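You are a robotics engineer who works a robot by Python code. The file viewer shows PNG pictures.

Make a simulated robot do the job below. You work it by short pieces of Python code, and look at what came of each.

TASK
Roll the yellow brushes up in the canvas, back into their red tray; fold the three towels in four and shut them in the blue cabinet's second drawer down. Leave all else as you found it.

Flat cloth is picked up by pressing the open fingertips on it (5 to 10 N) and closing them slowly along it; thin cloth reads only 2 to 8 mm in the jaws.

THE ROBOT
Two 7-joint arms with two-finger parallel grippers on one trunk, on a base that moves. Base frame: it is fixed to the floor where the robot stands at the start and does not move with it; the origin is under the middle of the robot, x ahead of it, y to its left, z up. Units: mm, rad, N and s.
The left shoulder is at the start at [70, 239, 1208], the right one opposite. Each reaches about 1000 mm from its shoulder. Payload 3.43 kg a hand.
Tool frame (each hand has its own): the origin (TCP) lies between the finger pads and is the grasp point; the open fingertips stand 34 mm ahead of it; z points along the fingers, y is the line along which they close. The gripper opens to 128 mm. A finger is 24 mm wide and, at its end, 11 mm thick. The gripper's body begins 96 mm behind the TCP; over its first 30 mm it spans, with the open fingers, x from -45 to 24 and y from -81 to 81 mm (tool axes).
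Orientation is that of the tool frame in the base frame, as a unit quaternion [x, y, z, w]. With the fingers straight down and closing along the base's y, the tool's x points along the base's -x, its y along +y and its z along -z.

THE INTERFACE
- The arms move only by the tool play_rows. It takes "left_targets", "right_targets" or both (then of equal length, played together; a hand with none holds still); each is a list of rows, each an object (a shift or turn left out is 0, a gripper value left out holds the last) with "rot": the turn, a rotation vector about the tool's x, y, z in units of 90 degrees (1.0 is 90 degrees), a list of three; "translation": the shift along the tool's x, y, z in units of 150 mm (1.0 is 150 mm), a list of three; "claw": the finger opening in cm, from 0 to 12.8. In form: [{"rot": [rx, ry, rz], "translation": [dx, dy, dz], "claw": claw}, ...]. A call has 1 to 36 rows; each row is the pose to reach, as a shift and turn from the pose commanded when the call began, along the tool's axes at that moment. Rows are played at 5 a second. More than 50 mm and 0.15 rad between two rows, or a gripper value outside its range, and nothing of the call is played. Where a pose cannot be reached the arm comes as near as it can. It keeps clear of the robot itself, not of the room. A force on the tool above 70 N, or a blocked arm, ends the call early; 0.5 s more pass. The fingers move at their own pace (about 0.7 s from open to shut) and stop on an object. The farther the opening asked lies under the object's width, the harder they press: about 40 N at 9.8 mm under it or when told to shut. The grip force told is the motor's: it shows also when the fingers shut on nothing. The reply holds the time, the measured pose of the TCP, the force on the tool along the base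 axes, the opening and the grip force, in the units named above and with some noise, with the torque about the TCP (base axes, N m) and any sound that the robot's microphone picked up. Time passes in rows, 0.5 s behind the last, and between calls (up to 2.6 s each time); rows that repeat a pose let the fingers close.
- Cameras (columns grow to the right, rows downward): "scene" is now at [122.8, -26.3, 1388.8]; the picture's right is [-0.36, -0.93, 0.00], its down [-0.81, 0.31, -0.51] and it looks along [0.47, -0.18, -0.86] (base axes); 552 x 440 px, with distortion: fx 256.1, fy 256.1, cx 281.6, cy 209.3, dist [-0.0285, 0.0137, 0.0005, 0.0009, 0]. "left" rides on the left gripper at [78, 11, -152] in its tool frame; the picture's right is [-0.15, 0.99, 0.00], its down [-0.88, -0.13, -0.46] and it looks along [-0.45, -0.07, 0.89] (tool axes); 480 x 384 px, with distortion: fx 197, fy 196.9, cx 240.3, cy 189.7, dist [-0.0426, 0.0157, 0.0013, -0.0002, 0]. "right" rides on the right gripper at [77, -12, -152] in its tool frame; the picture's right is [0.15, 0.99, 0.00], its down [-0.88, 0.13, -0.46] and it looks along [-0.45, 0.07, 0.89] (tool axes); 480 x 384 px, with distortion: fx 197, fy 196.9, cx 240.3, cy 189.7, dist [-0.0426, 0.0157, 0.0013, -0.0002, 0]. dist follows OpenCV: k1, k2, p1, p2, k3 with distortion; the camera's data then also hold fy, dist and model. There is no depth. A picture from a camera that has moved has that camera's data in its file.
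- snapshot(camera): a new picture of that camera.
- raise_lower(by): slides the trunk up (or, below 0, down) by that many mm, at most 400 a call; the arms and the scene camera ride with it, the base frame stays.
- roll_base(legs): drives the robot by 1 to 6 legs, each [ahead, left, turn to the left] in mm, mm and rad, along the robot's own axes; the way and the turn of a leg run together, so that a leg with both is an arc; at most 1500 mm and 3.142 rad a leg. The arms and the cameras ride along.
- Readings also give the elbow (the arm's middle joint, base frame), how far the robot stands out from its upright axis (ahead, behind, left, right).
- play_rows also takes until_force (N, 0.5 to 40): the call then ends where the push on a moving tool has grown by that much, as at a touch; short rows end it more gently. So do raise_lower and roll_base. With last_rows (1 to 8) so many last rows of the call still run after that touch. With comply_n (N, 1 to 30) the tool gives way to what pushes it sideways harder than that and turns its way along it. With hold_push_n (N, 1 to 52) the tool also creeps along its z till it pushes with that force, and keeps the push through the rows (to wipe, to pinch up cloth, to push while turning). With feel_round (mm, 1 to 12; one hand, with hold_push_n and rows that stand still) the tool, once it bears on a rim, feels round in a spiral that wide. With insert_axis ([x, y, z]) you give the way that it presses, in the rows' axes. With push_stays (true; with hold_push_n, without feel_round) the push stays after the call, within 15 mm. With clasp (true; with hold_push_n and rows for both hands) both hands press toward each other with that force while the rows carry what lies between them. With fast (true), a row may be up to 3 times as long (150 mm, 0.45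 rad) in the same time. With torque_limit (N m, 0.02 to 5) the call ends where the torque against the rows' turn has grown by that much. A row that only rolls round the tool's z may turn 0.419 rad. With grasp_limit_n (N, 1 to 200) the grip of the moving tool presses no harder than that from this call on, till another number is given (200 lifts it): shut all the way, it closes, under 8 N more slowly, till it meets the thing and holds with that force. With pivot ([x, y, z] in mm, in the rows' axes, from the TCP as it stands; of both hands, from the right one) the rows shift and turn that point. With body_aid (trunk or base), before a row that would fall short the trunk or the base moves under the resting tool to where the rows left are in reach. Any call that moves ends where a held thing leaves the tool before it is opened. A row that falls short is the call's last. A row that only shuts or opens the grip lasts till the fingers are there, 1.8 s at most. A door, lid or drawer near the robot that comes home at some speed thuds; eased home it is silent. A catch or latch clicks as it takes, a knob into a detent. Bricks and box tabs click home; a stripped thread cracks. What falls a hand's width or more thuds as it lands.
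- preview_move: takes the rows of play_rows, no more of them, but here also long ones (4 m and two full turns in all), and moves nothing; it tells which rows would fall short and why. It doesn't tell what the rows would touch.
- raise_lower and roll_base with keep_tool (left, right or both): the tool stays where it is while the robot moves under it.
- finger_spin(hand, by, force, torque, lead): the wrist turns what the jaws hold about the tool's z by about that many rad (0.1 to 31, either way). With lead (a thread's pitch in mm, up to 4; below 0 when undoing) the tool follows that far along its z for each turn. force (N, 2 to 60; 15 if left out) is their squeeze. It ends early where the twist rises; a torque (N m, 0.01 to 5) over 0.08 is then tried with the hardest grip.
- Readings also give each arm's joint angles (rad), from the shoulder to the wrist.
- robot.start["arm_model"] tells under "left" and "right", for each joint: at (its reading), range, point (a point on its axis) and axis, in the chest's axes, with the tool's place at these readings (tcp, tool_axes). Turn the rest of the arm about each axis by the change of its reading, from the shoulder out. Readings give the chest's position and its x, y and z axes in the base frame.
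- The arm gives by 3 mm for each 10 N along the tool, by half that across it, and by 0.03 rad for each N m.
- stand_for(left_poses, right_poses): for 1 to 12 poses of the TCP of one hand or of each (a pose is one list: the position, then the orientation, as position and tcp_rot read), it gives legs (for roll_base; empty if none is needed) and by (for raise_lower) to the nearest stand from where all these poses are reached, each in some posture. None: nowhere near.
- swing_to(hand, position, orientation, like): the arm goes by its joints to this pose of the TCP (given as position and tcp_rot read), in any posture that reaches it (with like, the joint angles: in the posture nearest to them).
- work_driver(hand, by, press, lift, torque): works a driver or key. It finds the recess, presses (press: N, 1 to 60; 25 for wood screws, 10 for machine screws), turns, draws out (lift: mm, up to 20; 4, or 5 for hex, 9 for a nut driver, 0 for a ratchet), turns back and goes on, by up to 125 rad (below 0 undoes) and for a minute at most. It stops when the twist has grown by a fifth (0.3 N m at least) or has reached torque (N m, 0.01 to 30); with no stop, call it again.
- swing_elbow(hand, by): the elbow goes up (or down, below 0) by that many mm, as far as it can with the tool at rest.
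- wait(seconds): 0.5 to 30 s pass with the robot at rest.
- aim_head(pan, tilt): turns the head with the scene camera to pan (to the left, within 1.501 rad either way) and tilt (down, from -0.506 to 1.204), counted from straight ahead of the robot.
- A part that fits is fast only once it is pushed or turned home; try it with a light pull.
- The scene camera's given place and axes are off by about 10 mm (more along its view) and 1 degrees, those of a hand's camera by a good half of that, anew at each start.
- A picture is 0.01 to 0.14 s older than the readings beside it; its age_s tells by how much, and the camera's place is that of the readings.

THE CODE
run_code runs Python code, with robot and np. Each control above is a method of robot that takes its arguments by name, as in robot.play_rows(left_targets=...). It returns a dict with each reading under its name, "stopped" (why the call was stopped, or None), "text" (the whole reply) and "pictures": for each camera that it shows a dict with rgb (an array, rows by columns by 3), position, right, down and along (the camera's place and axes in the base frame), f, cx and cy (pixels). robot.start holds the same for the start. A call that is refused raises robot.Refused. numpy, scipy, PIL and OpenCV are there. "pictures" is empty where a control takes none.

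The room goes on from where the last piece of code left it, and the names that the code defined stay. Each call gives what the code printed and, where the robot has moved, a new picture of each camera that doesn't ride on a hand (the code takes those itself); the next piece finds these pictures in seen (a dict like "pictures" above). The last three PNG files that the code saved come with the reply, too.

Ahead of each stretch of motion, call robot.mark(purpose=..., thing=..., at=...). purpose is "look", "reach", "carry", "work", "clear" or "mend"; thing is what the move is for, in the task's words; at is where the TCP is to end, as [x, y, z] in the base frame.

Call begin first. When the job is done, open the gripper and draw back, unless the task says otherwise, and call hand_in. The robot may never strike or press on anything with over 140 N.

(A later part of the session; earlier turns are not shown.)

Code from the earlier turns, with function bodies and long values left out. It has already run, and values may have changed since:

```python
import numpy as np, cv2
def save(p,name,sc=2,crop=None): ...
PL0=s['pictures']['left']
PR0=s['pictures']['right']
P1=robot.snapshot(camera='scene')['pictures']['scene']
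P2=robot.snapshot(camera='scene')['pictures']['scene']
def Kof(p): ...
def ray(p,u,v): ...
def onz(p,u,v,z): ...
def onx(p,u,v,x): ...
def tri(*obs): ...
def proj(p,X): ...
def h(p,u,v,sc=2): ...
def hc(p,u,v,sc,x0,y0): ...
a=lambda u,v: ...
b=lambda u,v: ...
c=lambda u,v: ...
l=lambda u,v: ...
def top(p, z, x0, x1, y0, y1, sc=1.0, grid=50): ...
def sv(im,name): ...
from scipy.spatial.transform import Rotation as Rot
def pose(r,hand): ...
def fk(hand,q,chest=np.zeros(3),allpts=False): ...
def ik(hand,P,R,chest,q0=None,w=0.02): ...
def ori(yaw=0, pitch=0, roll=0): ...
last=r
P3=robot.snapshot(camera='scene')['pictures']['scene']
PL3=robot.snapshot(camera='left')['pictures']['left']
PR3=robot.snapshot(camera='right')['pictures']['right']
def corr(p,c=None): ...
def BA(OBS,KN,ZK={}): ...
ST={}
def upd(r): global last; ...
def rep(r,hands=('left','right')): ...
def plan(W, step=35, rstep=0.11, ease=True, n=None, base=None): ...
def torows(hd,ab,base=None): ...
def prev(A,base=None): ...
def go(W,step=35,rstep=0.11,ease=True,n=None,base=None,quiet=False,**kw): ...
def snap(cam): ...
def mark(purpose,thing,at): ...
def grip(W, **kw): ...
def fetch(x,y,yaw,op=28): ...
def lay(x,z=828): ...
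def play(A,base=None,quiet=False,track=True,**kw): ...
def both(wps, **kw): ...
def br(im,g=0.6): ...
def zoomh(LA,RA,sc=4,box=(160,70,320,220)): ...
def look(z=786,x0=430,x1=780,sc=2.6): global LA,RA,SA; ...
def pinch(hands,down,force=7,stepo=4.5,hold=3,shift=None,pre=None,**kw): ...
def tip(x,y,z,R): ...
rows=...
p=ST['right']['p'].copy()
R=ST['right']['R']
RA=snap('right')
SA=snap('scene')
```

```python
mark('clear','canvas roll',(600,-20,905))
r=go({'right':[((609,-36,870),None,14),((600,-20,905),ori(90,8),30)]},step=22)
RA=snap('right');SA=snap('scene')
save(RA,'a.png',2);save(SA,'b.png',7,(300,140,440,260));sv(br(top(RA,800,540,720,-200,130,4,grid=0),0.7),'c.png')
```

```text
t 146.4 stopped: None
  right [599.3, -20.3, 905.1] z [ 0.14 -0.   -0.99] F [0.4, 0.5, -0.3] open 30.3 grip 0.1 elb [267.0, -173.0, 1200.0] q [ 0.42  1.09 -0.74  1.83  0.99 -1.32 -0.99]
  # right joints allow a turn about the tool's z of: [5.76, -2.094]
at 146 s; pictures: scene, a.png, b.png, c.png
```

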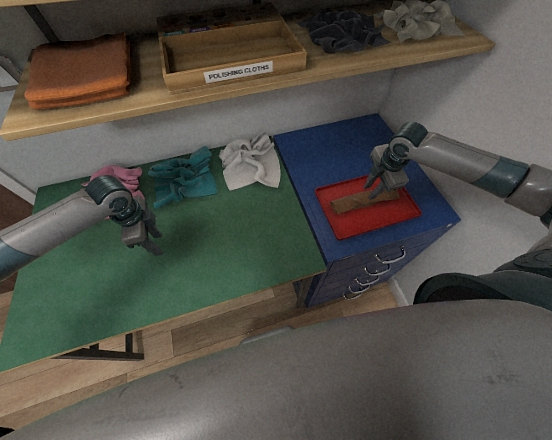

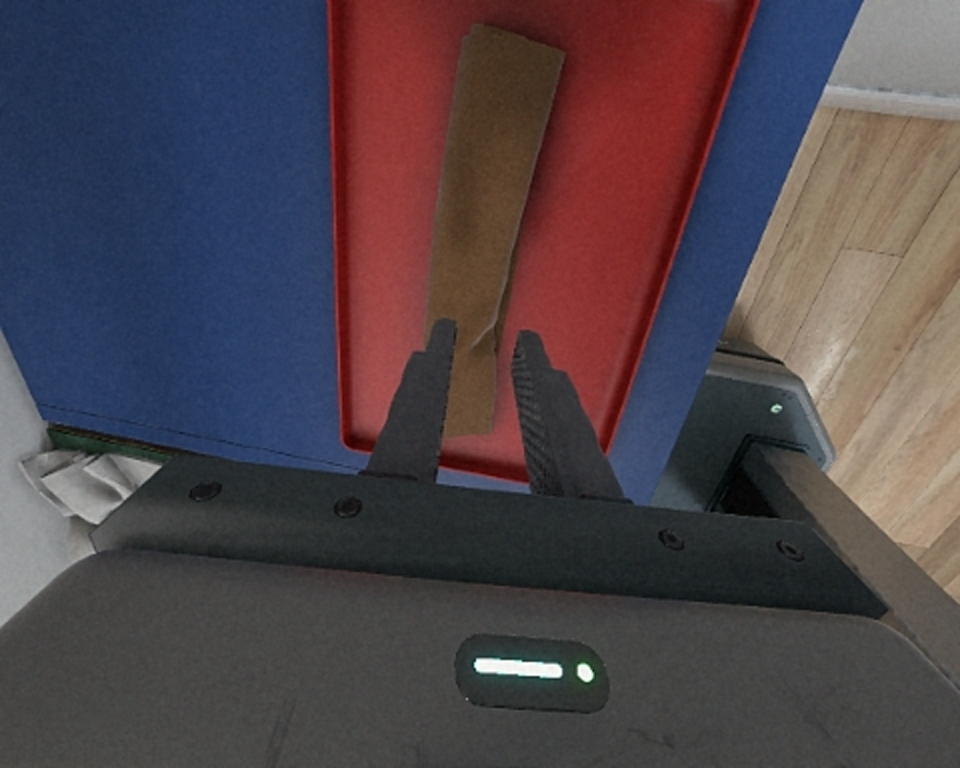

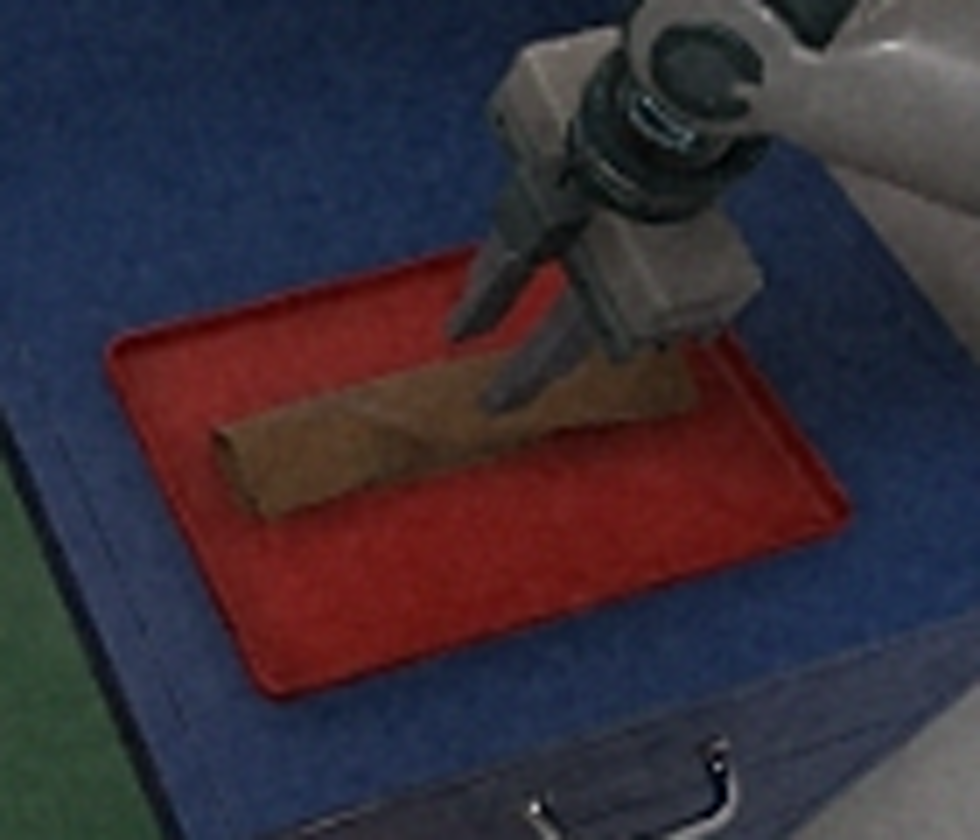

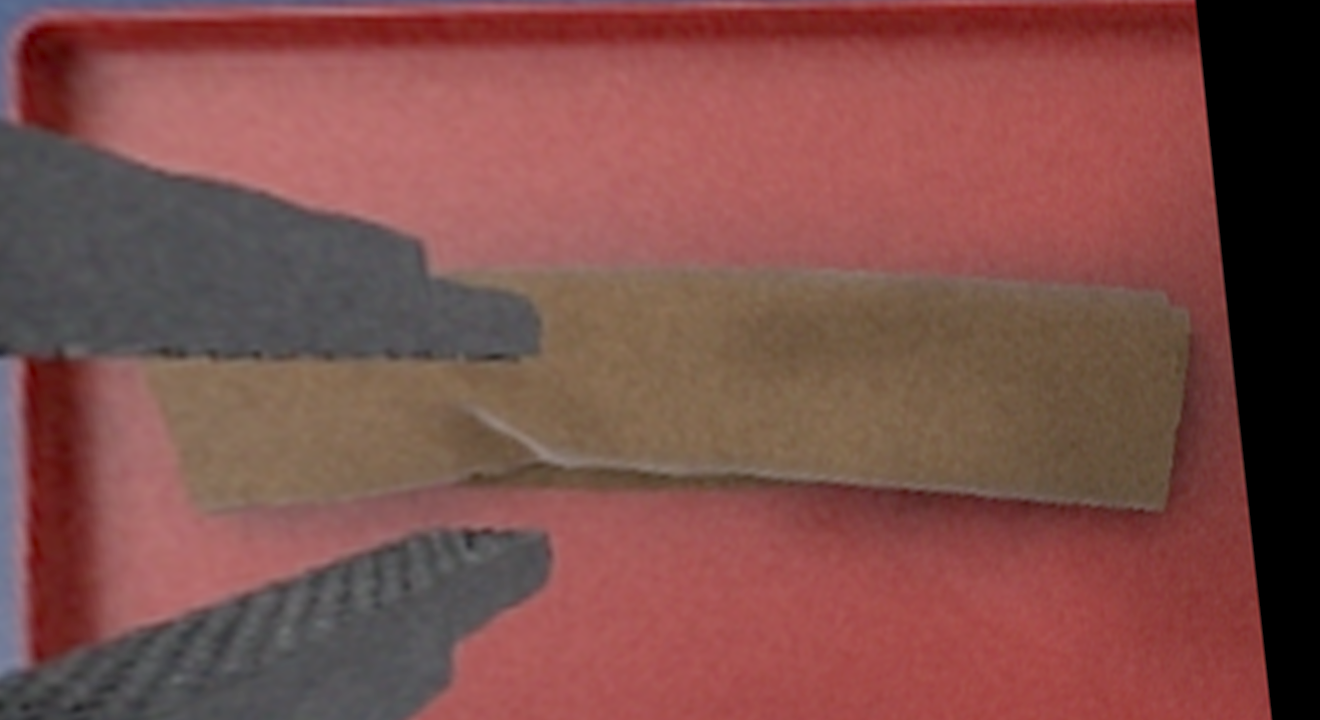

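```python
def front(p,x,y0,y1,z0,z1,sc=2):
    W=int((y1-y0)*sc);H=int((z1-z0)*sc)
    Y,Z=np.meshgrid(y1-(np.arange(W)+.5)/sc,z1-(np.arange(H)+.5)/sc)
    uv=proj(p,np.stack([np.full(Y.size,x),Y.ravel(),Z.ravel()],1)).astype(np.float32)
    im=br(cv2.remap(p['rgb'],uv[:,0].reshape(H,W),uv[:,1].reshape(H,W),cv2.INTER_CUBIC),0.6)
    for gz in range(int(z0)//50*50+50,int(z1),50): cv2.putText(im,'-'+str(gz),(0,int((z1-gz)*sc)+4),0,0.4,(255,255,0),1)
    for gy in range(int(y0)//50*50+50,int(y1),50): cv2.putText(im,'|'+str(gy),(int((y1-gy)*sc)-2,12),0,0.4,(255,255,0),1)
    return im
sv(np.vstack([front(corr(P1),446,-360,200,400,800,1.4),front(SA,446,-360,200,400,800,1.4)]),'a.png')
save(corr(PR3),'b.png',6,(0,70,210,170))
c3=corr(PR3)
for u,v in((118,178),(235,179)):
    o,d=ray(*h(c3,u,v));print([ (o+d*(z-o[2])/d[2]).round(1) for z in(690,542)])
for pt,ln in((45,0),(50,20),(55,25),(60,25)):
    R=ori(90,pt);R=Rot.from_rotvec(R[:,1]*np.radians(ln)).as_matrix()@R
    if R[1,2]>0: R=ori(90,pt);R=Rot.from_rotvec(-R[:,1]*np.radians(ln)).as_matrix()@R
    for x in(420,270,120):
        q,e,er,el,mg=ik('right',tip(x,-82,535,R),R,np.array(last['chest position']),ST['right']['q']);print(pt,ln,x,R[:,2],q,round(e),el.round(),round(mg,2))
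```

```text
[array([404.9, -75. , 690. ]), array([ 422.3, -197.1,  542. ])]
[array([394.4,   5. , 690. ]), array([406.5, -77.2, 542. ])]
45 0 420 [ 0.71  0.   -0.71] [ 0.02  0.77 -1.35  0.87 -1.6  -0.6   1.41] 0 [ 170.  -80. 1059.] 0.84
45 0 270 [ 0.71  0.   -0.71] [-0.18  0.77 -1.41  0.87 -1.61 -0.85  1.45] 0 [ 102.  -80. 1063.] 0.83
45 0 120 [ 0.71  0.   -0.71] [-0.36  0.62 -1.48  0.56 -1.67 -1.09  1.64] 0 [  32.  -29. 1043.] 0.53
50 20 420 [ 0.72 -0.34 -0.6 ] [-0.09  0.62 -1.09  0.9  -1.19 -0.8   0.85] 0 [ 141.  -30. 1023.] 0.87
50 20 270 [ 0.72 -0.34 -0.6 ] [-0.26  0.63 -1.2   0.89 -1.28 -1.    1.04] 0 [  74.  -32. 1033.] 0.86
50 20 120 [ 0.72 -0.34 -0.6 ] [-0.4   0.5  -1.28  0.59 -1.41 -1.17  1.33] 0 [  13.   17. 1025.] 0.56
55 25 420 [ 0.74 -0.42 -0.52] [-0.08  0.53 -1.07  0.77 -1.26 -0.91  0.92] 0 [ 143.    5. 1004.] 0.74
55 25 270 [ 0.74 -0.42 -0.52] [-0.26  0.53 -1.14  0.75 -1.33 -1.09  1.1 ] 0 [  71.    6. 1012.] 0.71
55 25 120 [ 0.74 -0.42 -0.52] [-0.35  0.3  -1.25  0.21 -1.45 -1.23  1.52] 1 [ 22.  97. 992.] 0.18
60 25 420 [ 0.78 -0.42 -0.45] [-0.05  0.46 -1.12  0.6  -1.36 -0.97  1.12] 0 [153.  32. 991.] 0.56
60 25 270 [ 0.78 -0.42 -0.45] [-0.23  0.44 -1.16  0.54 -1.43 -1.15  1.28] 0 [ 78.  42. 995.] 0.5
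60 25 120 [ 0.78 -0.42 -0.45] [-0.35  0.28 -1.28  0.18 -1.42 -1.26  1.58] 9 [ 23. 105. 990.] 0.14
at 146 s; pictures: a.png, b.png
```

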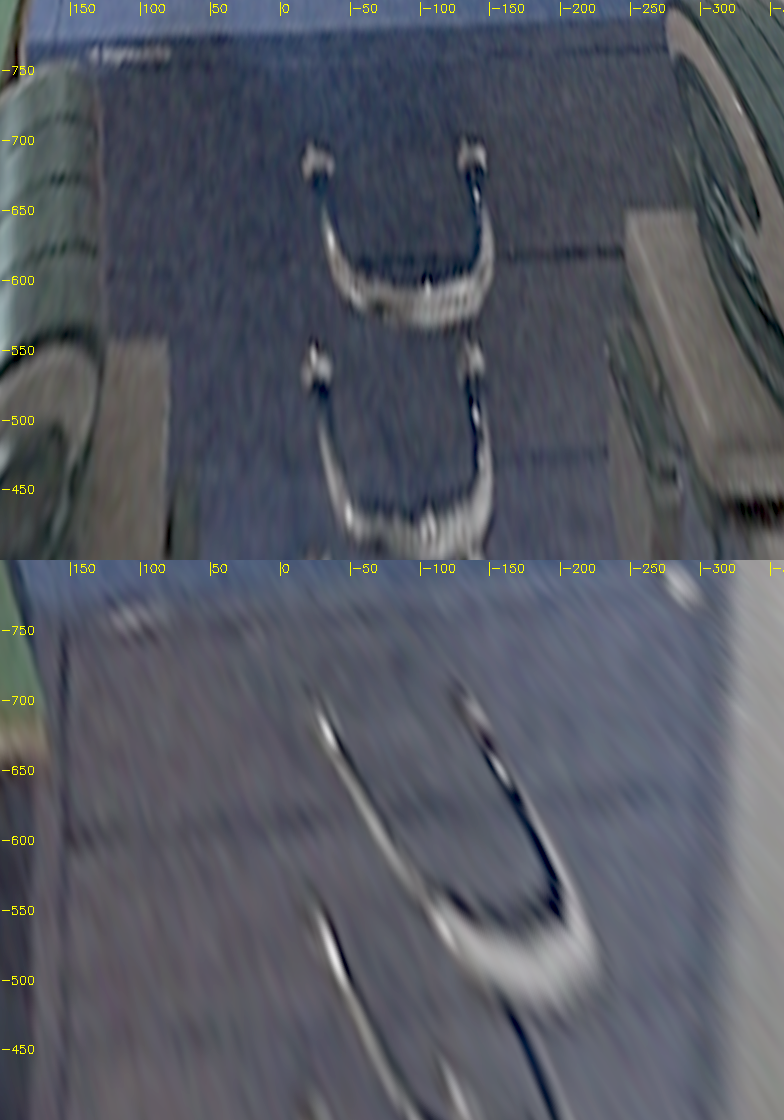

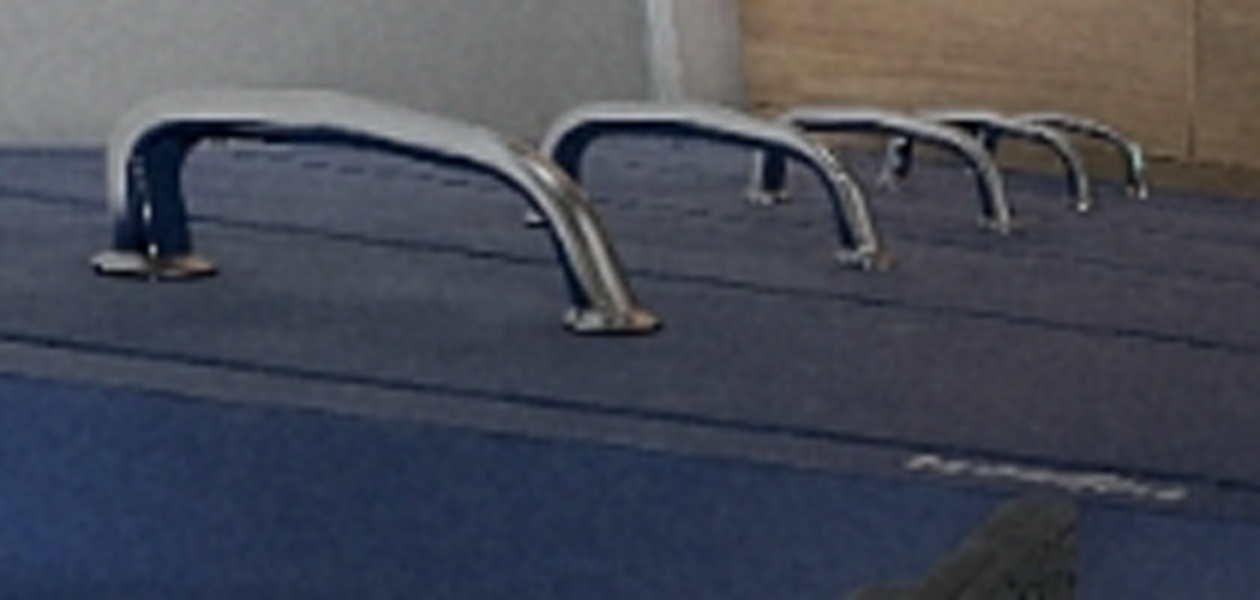

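```python
RH=ori(90,52);R_=Rot.from_rotvec(RH[:,1]*np.radians(12)).as_matrix()@RH
RH=R_ if R_[1,2]<0 else Rot.from_rotvec(-RH[:,1]*np.radians(12)).as_matrix()@RH
BAR=np.array([406,-82,541.]);zH=RH[:,2]
G=BAR+18*zH-34*zH
mark('reach','second drawer handle',G)
A=plan({'right':[((430,-45,890),ori(90,25),34),((315,-62,760),ori(90,44),34),(G-62*zH,RH,34)]},step=42)
prev(A)
r=play(A)
RA=snap('right');im=cv2.resize(RA['rgb'],None,fx=2,fy=2,interpolation=cv2.INTER_CUBIC)
for X in(BAR,BAR+[0,20,0],BAR-[0,20,0],(446,-26,542),(446,-138,542)):
    u,v=proj(RA,X)[0];cv2.circle(im,(int(u*2+.5),int(v*2+.5)),3,(255,0,0),-1)
sv(im,'a.png')
```

```text
16 rows: every row is in reach
t 150.9 stopped: None
  right [345.4, -66.9, 587.5] z [ 0.77 -0.21 -0.6 ] F [-1.0, 1.0, 1.0] open 33.3 grip 0.0 elb [75.0, -61.0, 1054.0] q [-0.3   0.7  -0.88  1.08 -1.49 -0.73  0.97]
  # right joints allow a turn about the tool's z of: [1.92, -4.014]
at 151 s; pictures: scene, a.png
```

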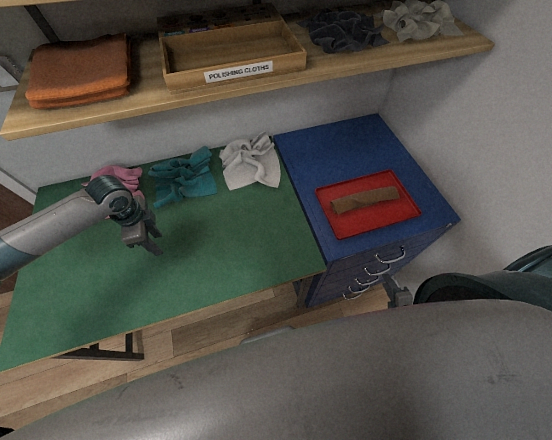

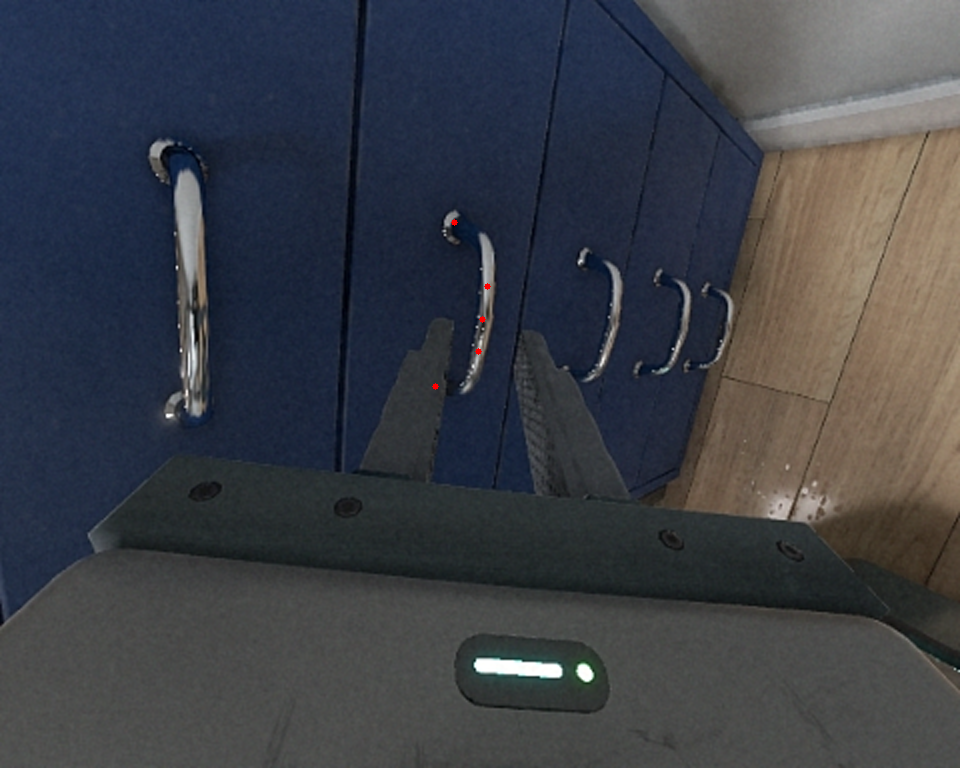

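```python
r=go({'right':[(G,RH)]},step=22,quiet=True)
r=grip({'right':(0,None)},grasp_limit_n=200)
mark('work','second drawer',G+[-300,0,0])
p=ST['right']['p'].copy();R=ST['right']['R']
r=play({'right':[(p+[-d,0,0],R,None) for d in(2,6,12,20,30,40)]},comply_n=10)
RA=snap('right');save(RA,'a.png',2)
```

```text
t 153.0 stopped: None
  right [393.5, -79.5, 550.4] z [ 0.77 -0.21 -0.6 ] F [-2.3, 1.1, 0.3] open 11.9 grip 40.0 elb [128.0, -26.0, 1022.0] q [-0.13  0.61 -0.96  0.79 -1.62 -0.67  1.17]
  # right joints allow a turn about the tool's z of: [1.745, -4.189]
t 154.8 stopped: None
  right [355.9, -80.2, 550.3] z [ 0.77 -0.21 -0.6 ] F [1.8, -1.0, 0.7] open 11.9 grip 40.3 elb [108.0, -28.0, 1025.0] q [-0.18  0.61 -0.97  0.79 -1.65 -0.73  1.21]
  # right joints allow a turn about the tool's z of: [1.745, -4.189]
at 155 s; pictures: scene, a.png
```

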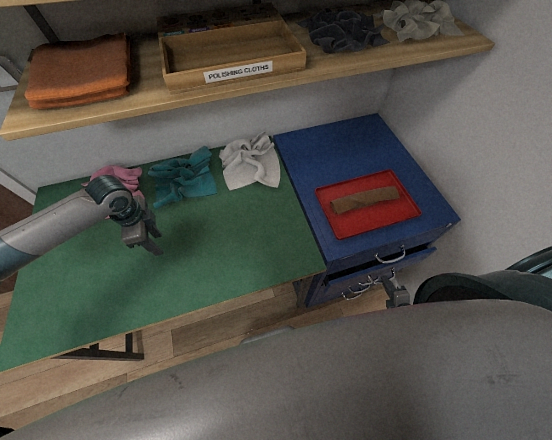

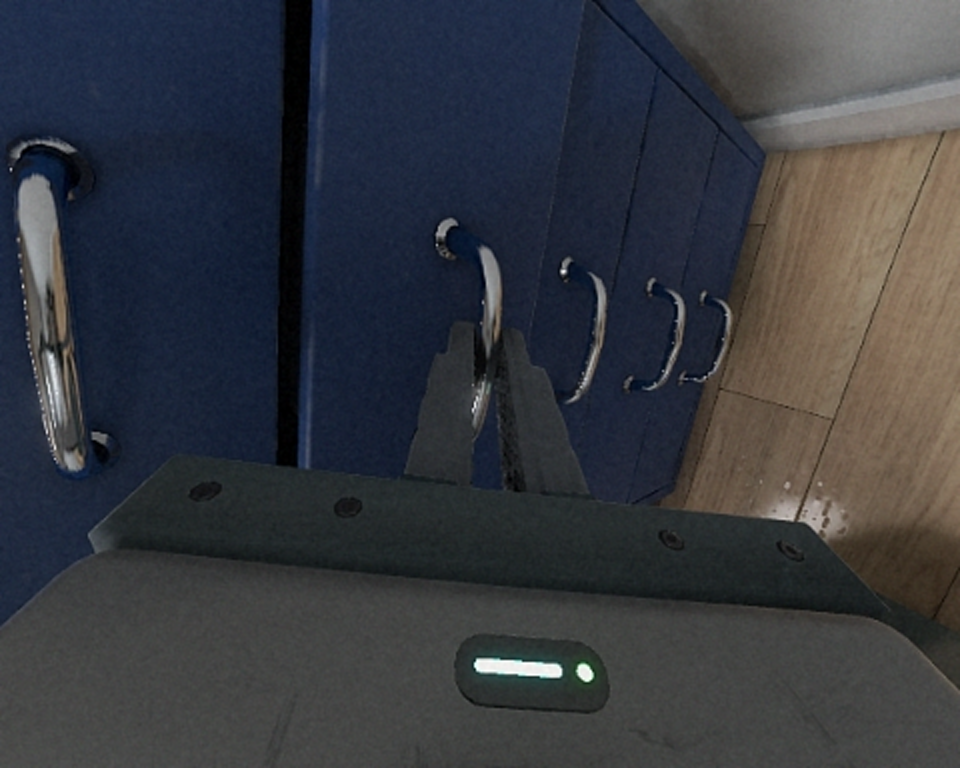

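```python
p=ST['right']['p'].copy();R=ST['right']['R']
A=plan({'right':[((96,p[1]-1,p[2]),R)]},step=20)
pv=prev(A)
if 'every row' in pv['text']:
    r=play(A,comply_n=10)
RA=snap('right');save(RA,'a.png',2)
```

```text
16 rows: right hand would fall short: row 16 (row 16: the arm is stretched; short by 6.0 mm and 0.0 rad; the last pose is in reach with the trunk moved by -100.0 mm; with body_aid the robot looks for a place from which the rows are in reach)
at 155 s; pictures: scene, a.png
```

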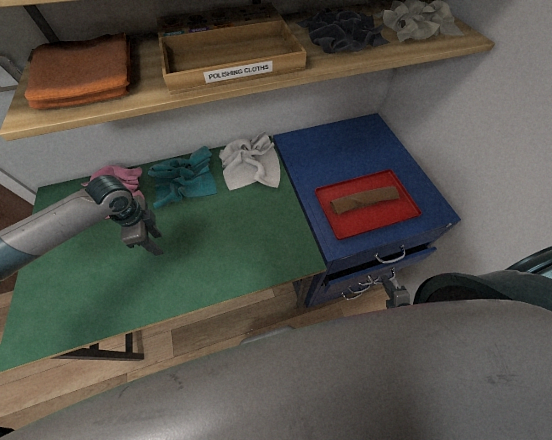

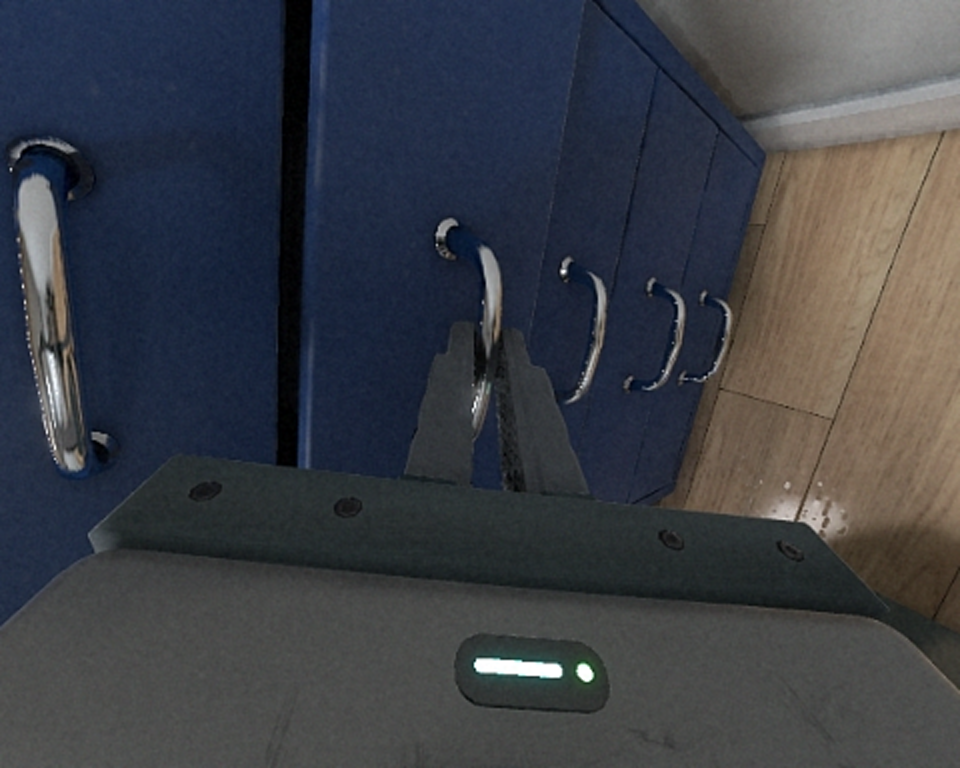

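```python
p=ST['right']['p'].copy();R=ST['right']['R']
A=plan({'right':[((116,p[1]-1,p[2]),R)]},step=20)
pv=prev(A)
r=play(A,comply_n=10)
HP=(ST['right']['p'].copy(),ST['right']['R'].copy(),list(ST['right']['q']))
RA=snap('right');save(RA,'a.png',2)
```

```text
15 rows: every row is in reach
t 158.3 stopped: None
  right [117.8, -85.0, 550.3] z [ 0.77 -0.21 -0.6 ] F [3.6, -9.6, -5.9] open 11.9 grip 40.2 elb [20.0, 37.0, 1013.0] q [-0.38  0.45 -1.1   0.36 -1.81 -1.12  1.59]
  # right joints allow a turn about the tool's z of: [1.396, -4.538]
at 158 s; pictures: scene, a.png
```

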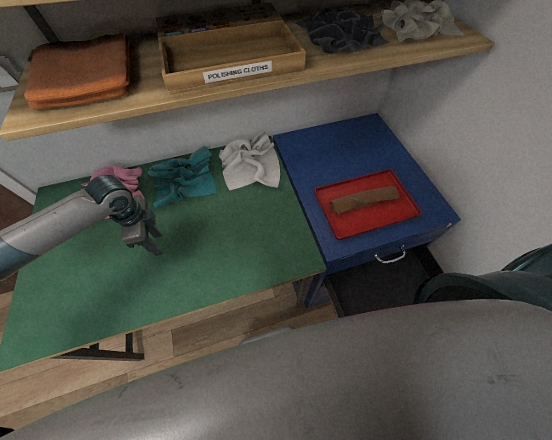

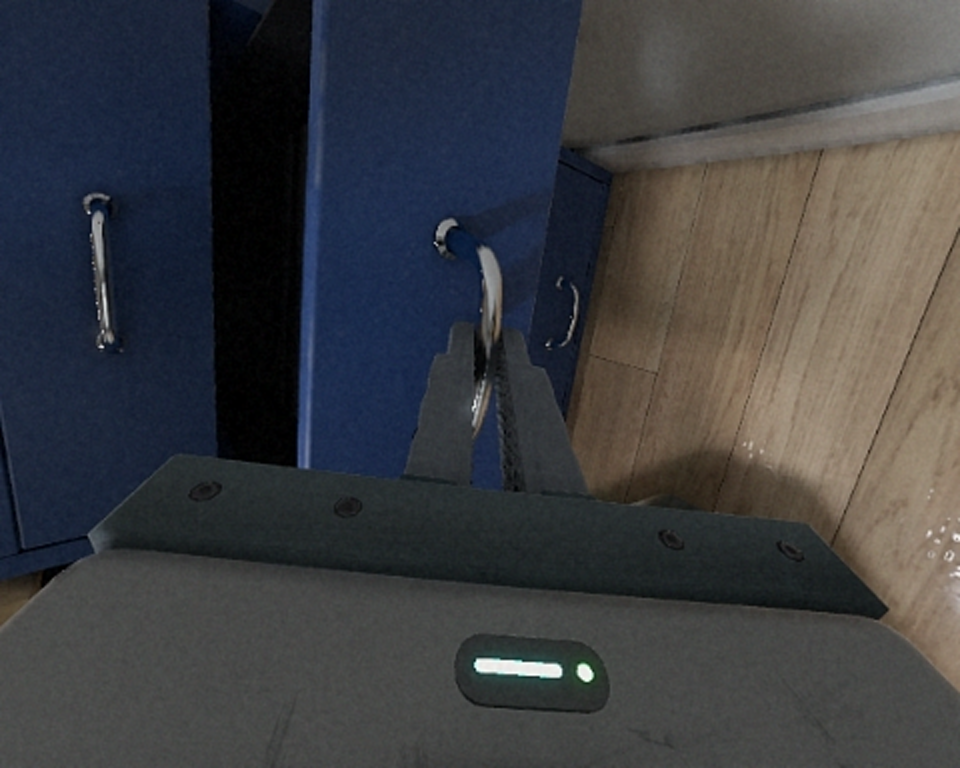

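```python
mark('clear','second drawer handle',(290,10,850))
grip({'right':(34,None)},quiet=True)
p=ST['right']['p'].copy();R=ST['right']['R']
A=plan({'right':[(p-45*R[:,2],R),((100,-62,705),ori(90,38)),((290,10,850),ori(90,8))]},step=40)
prev(A);r=play(A)
RA=snap('right');SA=snap('scene');sv(br(cv2.resize(RA['rgb'],None,fx=2,fy=2,interpolation=cv2.INTER_CUBIC),0.55),'a.png')
sv(br(top(SA,790,740,1100,180,1060,1.5),0.8),'b.png')
save(SA,'c.png',6,(65,120,295,240))
DR0=RA;DS0=SA
```

```text
14 rows: every row is in reach
t 163.6 stopped: None
  right [285.7, 13.6, 851.4] z [ 0.14  0.01 -0.99] F [-0.3, 0.0, 0.1] open 33.7 grip 0.0 elb [149.0, -224.0, 1305.0] q [-0.35  1.44 -0.87  2.35  0.26 -0.91 -0.25]
  # right joints allow a turn about the tool's z of: [5.236, -2.793]
at 164 s; pictures: scene, a.png, b.png, c.png
```

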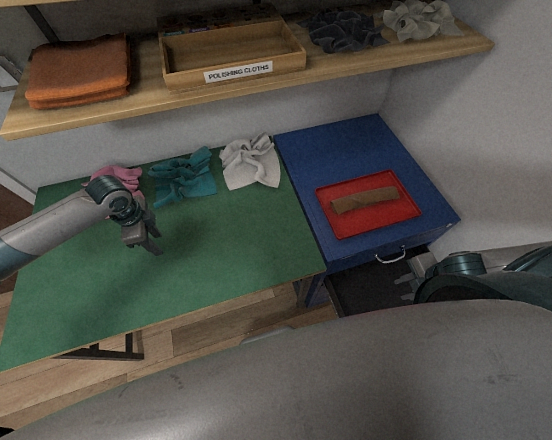

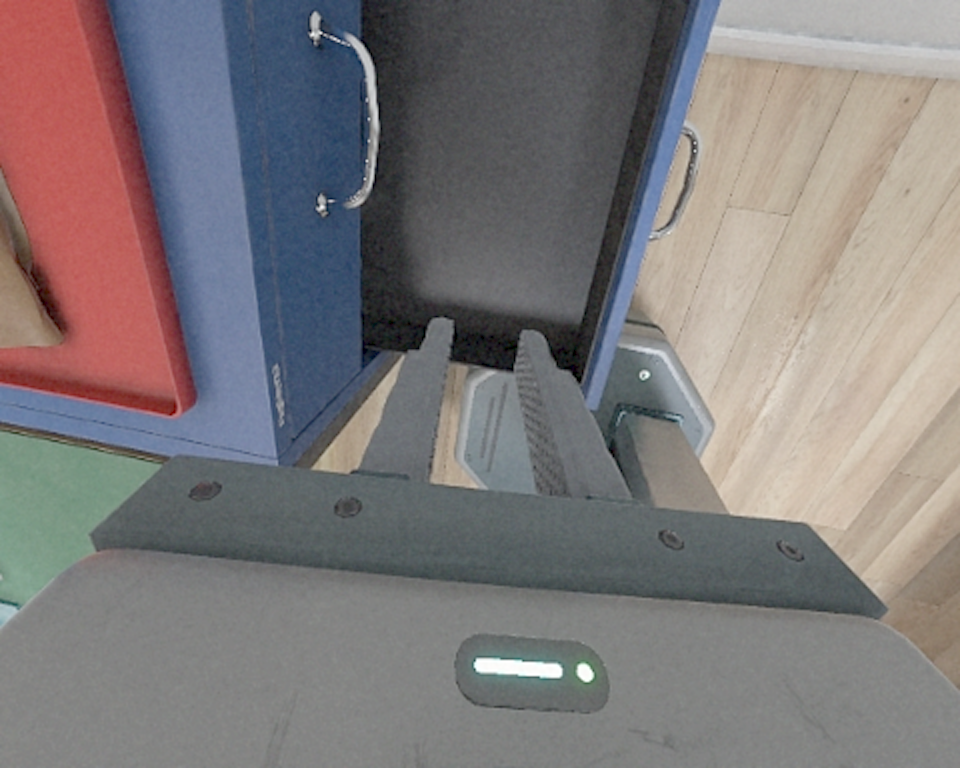

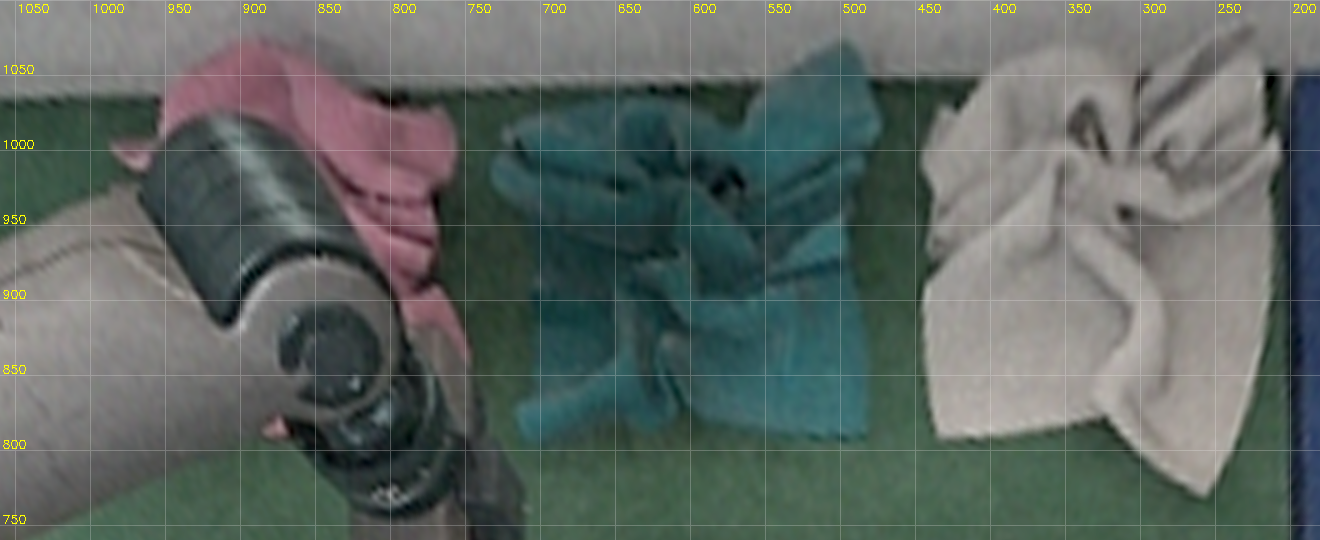

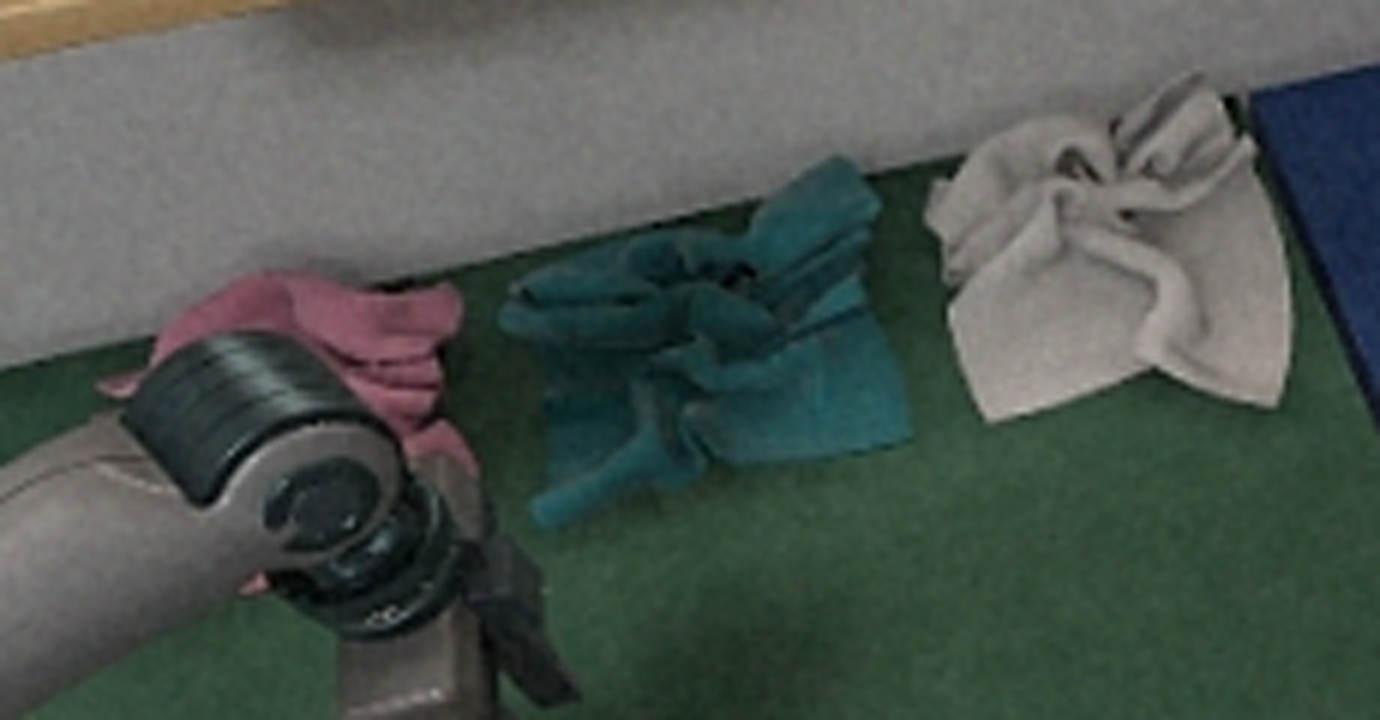

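```python
c3=corr(PR3);c0=corr(PR0);l0=corr(PL0);l3=corr(PL3)
print('base front R',tri(h(c0,583,196),h(l0,292,226)));print('base front L',tri(h(c0,757,218),h(l0,462,200)))
for z in(100,200,300): print(z,[onz(*h(c3,u,v),z).round()[:2]-[87,437] for u,v in((560,192),(697,210),(820,118),(490,70))])
sv(br(top(c3,0,100,900,-100,1300,0.9),0.7),'a.png');sv(br(top(l3,0,100,900,-100,1300,0.9),0.7),'b.png');sv(br(top(corr(P3),0,100,1100,-100,1300,0.8),0.7),'c.png')
```

```text
base front R (array([ 279.12, -123.91,  219.2 ]), [6.8, 6.8])
base front L (array([274.91, 114.1 , 241.1 ]), [0.2, 0.2])
100 [array([284., -99.]), array([271., 195.]), array([ 75., 368.]), array([ 103., -274.])]
200 [array([ 284., -118.]), array([272., 143.]), array([ 98., 297.]), array([ 123., -274.])]
300 [array([ 284., -137.]), array([273.,  91.]), array([122., 225.]), array([ 143., -273.])]
at 164 s; pictures: a.png, b.png, c.png
```

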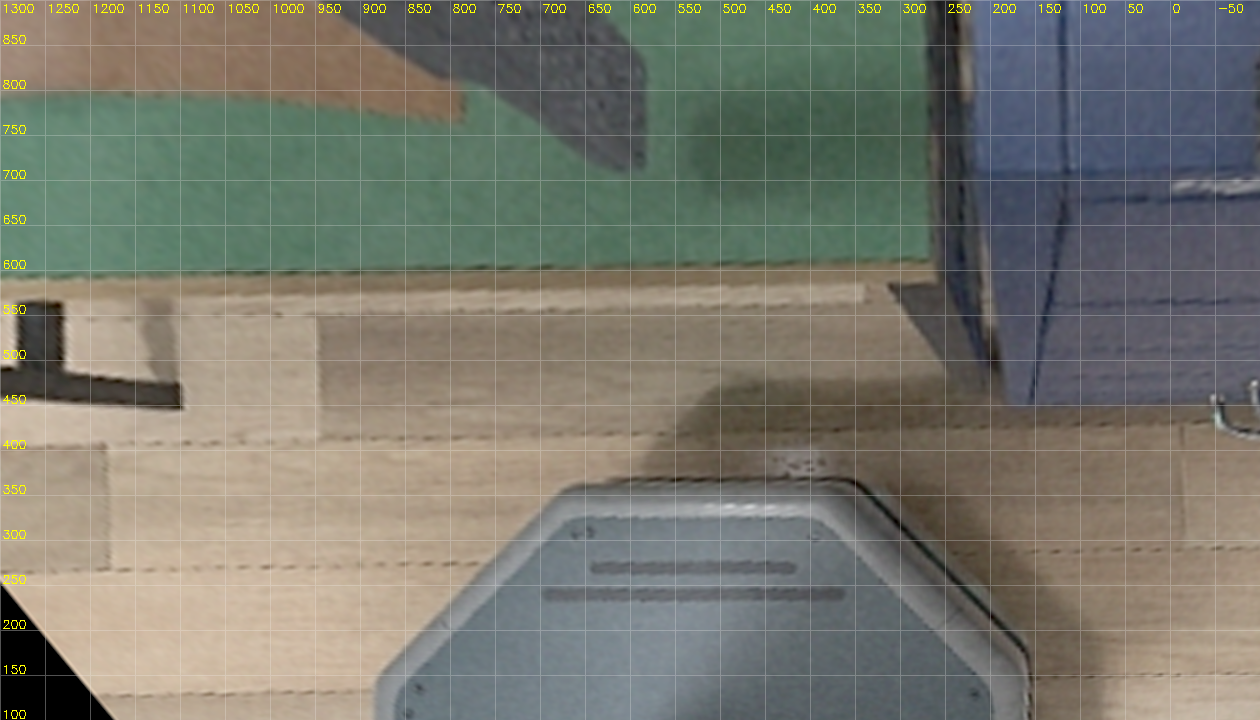

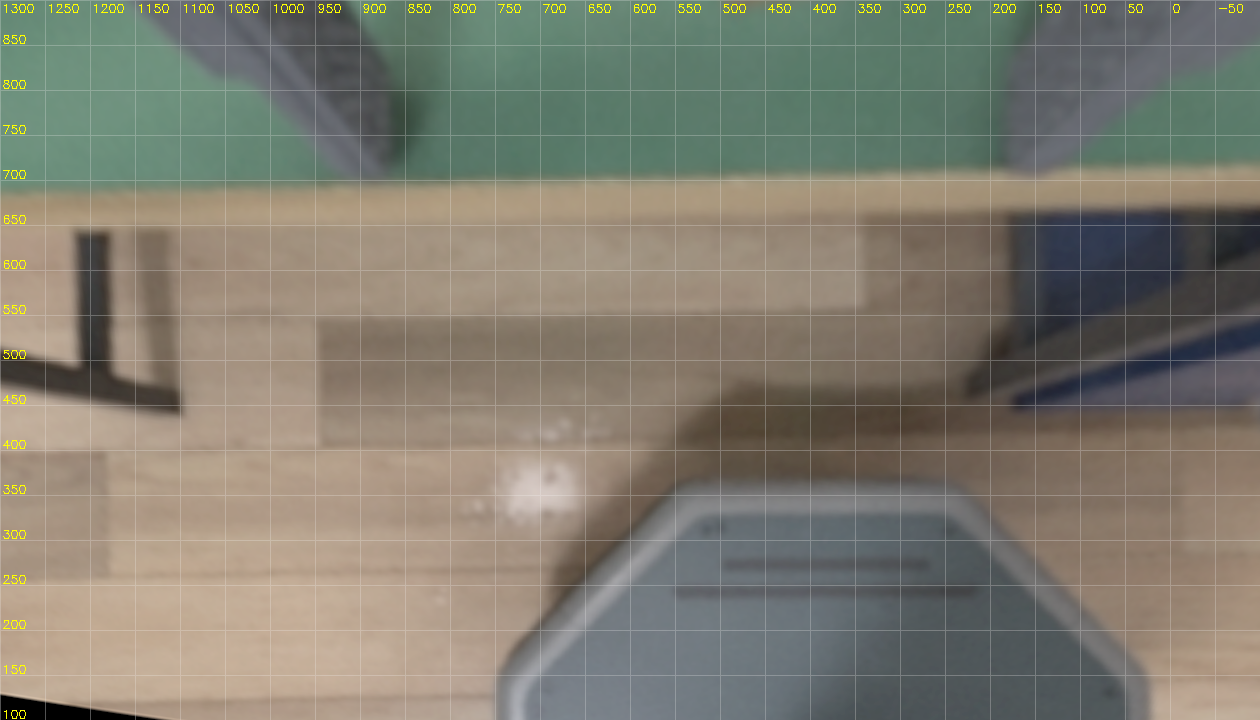

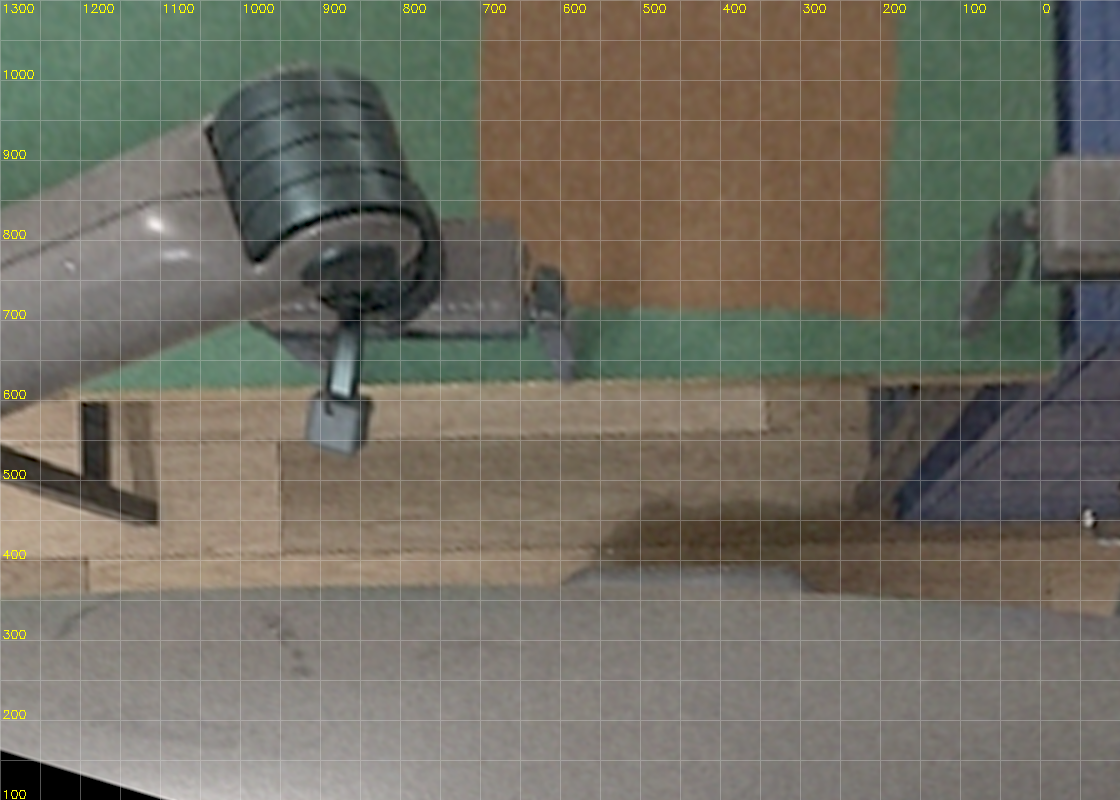

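```python
cP3=corr(P3);cP2=corr(P2)
print('shelf right end',onz(*h(cP3,990,92),1237),'rails',[onx(*h(cP2,u,v),1050).round() for u,v in((383,290),(638,310),(970,330))])
print('bracket tips',[onz(*h(cP2,u,v),1385).round() for u,v in((267,268),(592,278))])
mark('reach','white towel',(786,275,818))
A=plan({'right':[((430,120,880),ori(90,5),38),((690,320,868),ori(90),38)],
        'left':[((650,610,878),ori(-90),40),((715,470,868),ori(-90),38)]},step=42)
prev(A);r=play(A)
r=upd(robot.roll_base(legs=[[48,-52,-0.002]]));rep(r);print(r['chest position'],r['robot x, y, heading'])
RA=snap('right');LA=snap('left');SA=snap('scene');save(RA,'a.png',2);save(LA,'b.png',2)
sv(np.hstack([top(LA,785,700,1000,340,560,3),top(RA,785,700,1000,180,400,3)]),'c.png')
```

```text
shelf right end [ 739.8  -343.43 1237.  ] rails [array([1050.,  770., 1353.]), array([1050.,  224., 1339.]), array([1050., -270., 1338.])]
bracket tips [array([1138., 1197., 1385.]), array([1138.,  338., 1385.])]
15 rows: every row is in reach
t 167.2 stopped: None
  right [690.9, 318.7, 868.5] z [-0. -0. -1.] F [-0.4, -0.4, 0.4] open 36.7 grip 0.0 elb [444.0, 85.0, 1090.0] q [ 0.72  0.33 -0.94  1.48  0.75 -1.69 -0.73]
  left [714.5, 470.6, 868.0] z [ 0.  0. -1.] F [0.4, -0.2, -0.3] open 38.4 grip 0.1 elb [508.0, 738.0, 1154.0] q [ 0.97  0.22 -1.33  1.27  0.98 -1.48 -0.56]
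  # left joints allow a turn about the tool's z of: [2.443, -4.189]
  # right joints allow a turn about the tool's z of: [3.491, -2.443]
t 169.2 stopped: None
  left [762.9, 417.5, 867.8] z [-0. -0. -1.] F [0.6, 0.0, -0.3] open 38.4 grip 0.1 elb [557.0, 686.0, 1154.0] q [ 0.97  0.22 -1.33  1.27  0.98 -1.48 -0.56]
  right [738.8, 265.6, 868.3] z [-0. -0. -1.] F [-0.6, 0.1, 0.0] open 36.7 grip 0.1 elb [491.0, 32.0, 1090.0] q [ 0.72  0.33 -0.94  1.48  0.75 -1.69 -0.73]
[138.4, 384.1, 1387.7] [133.5, 384.4, -0.003]
at 169 s; pictures: scene, a.png, b.png, c.png
```

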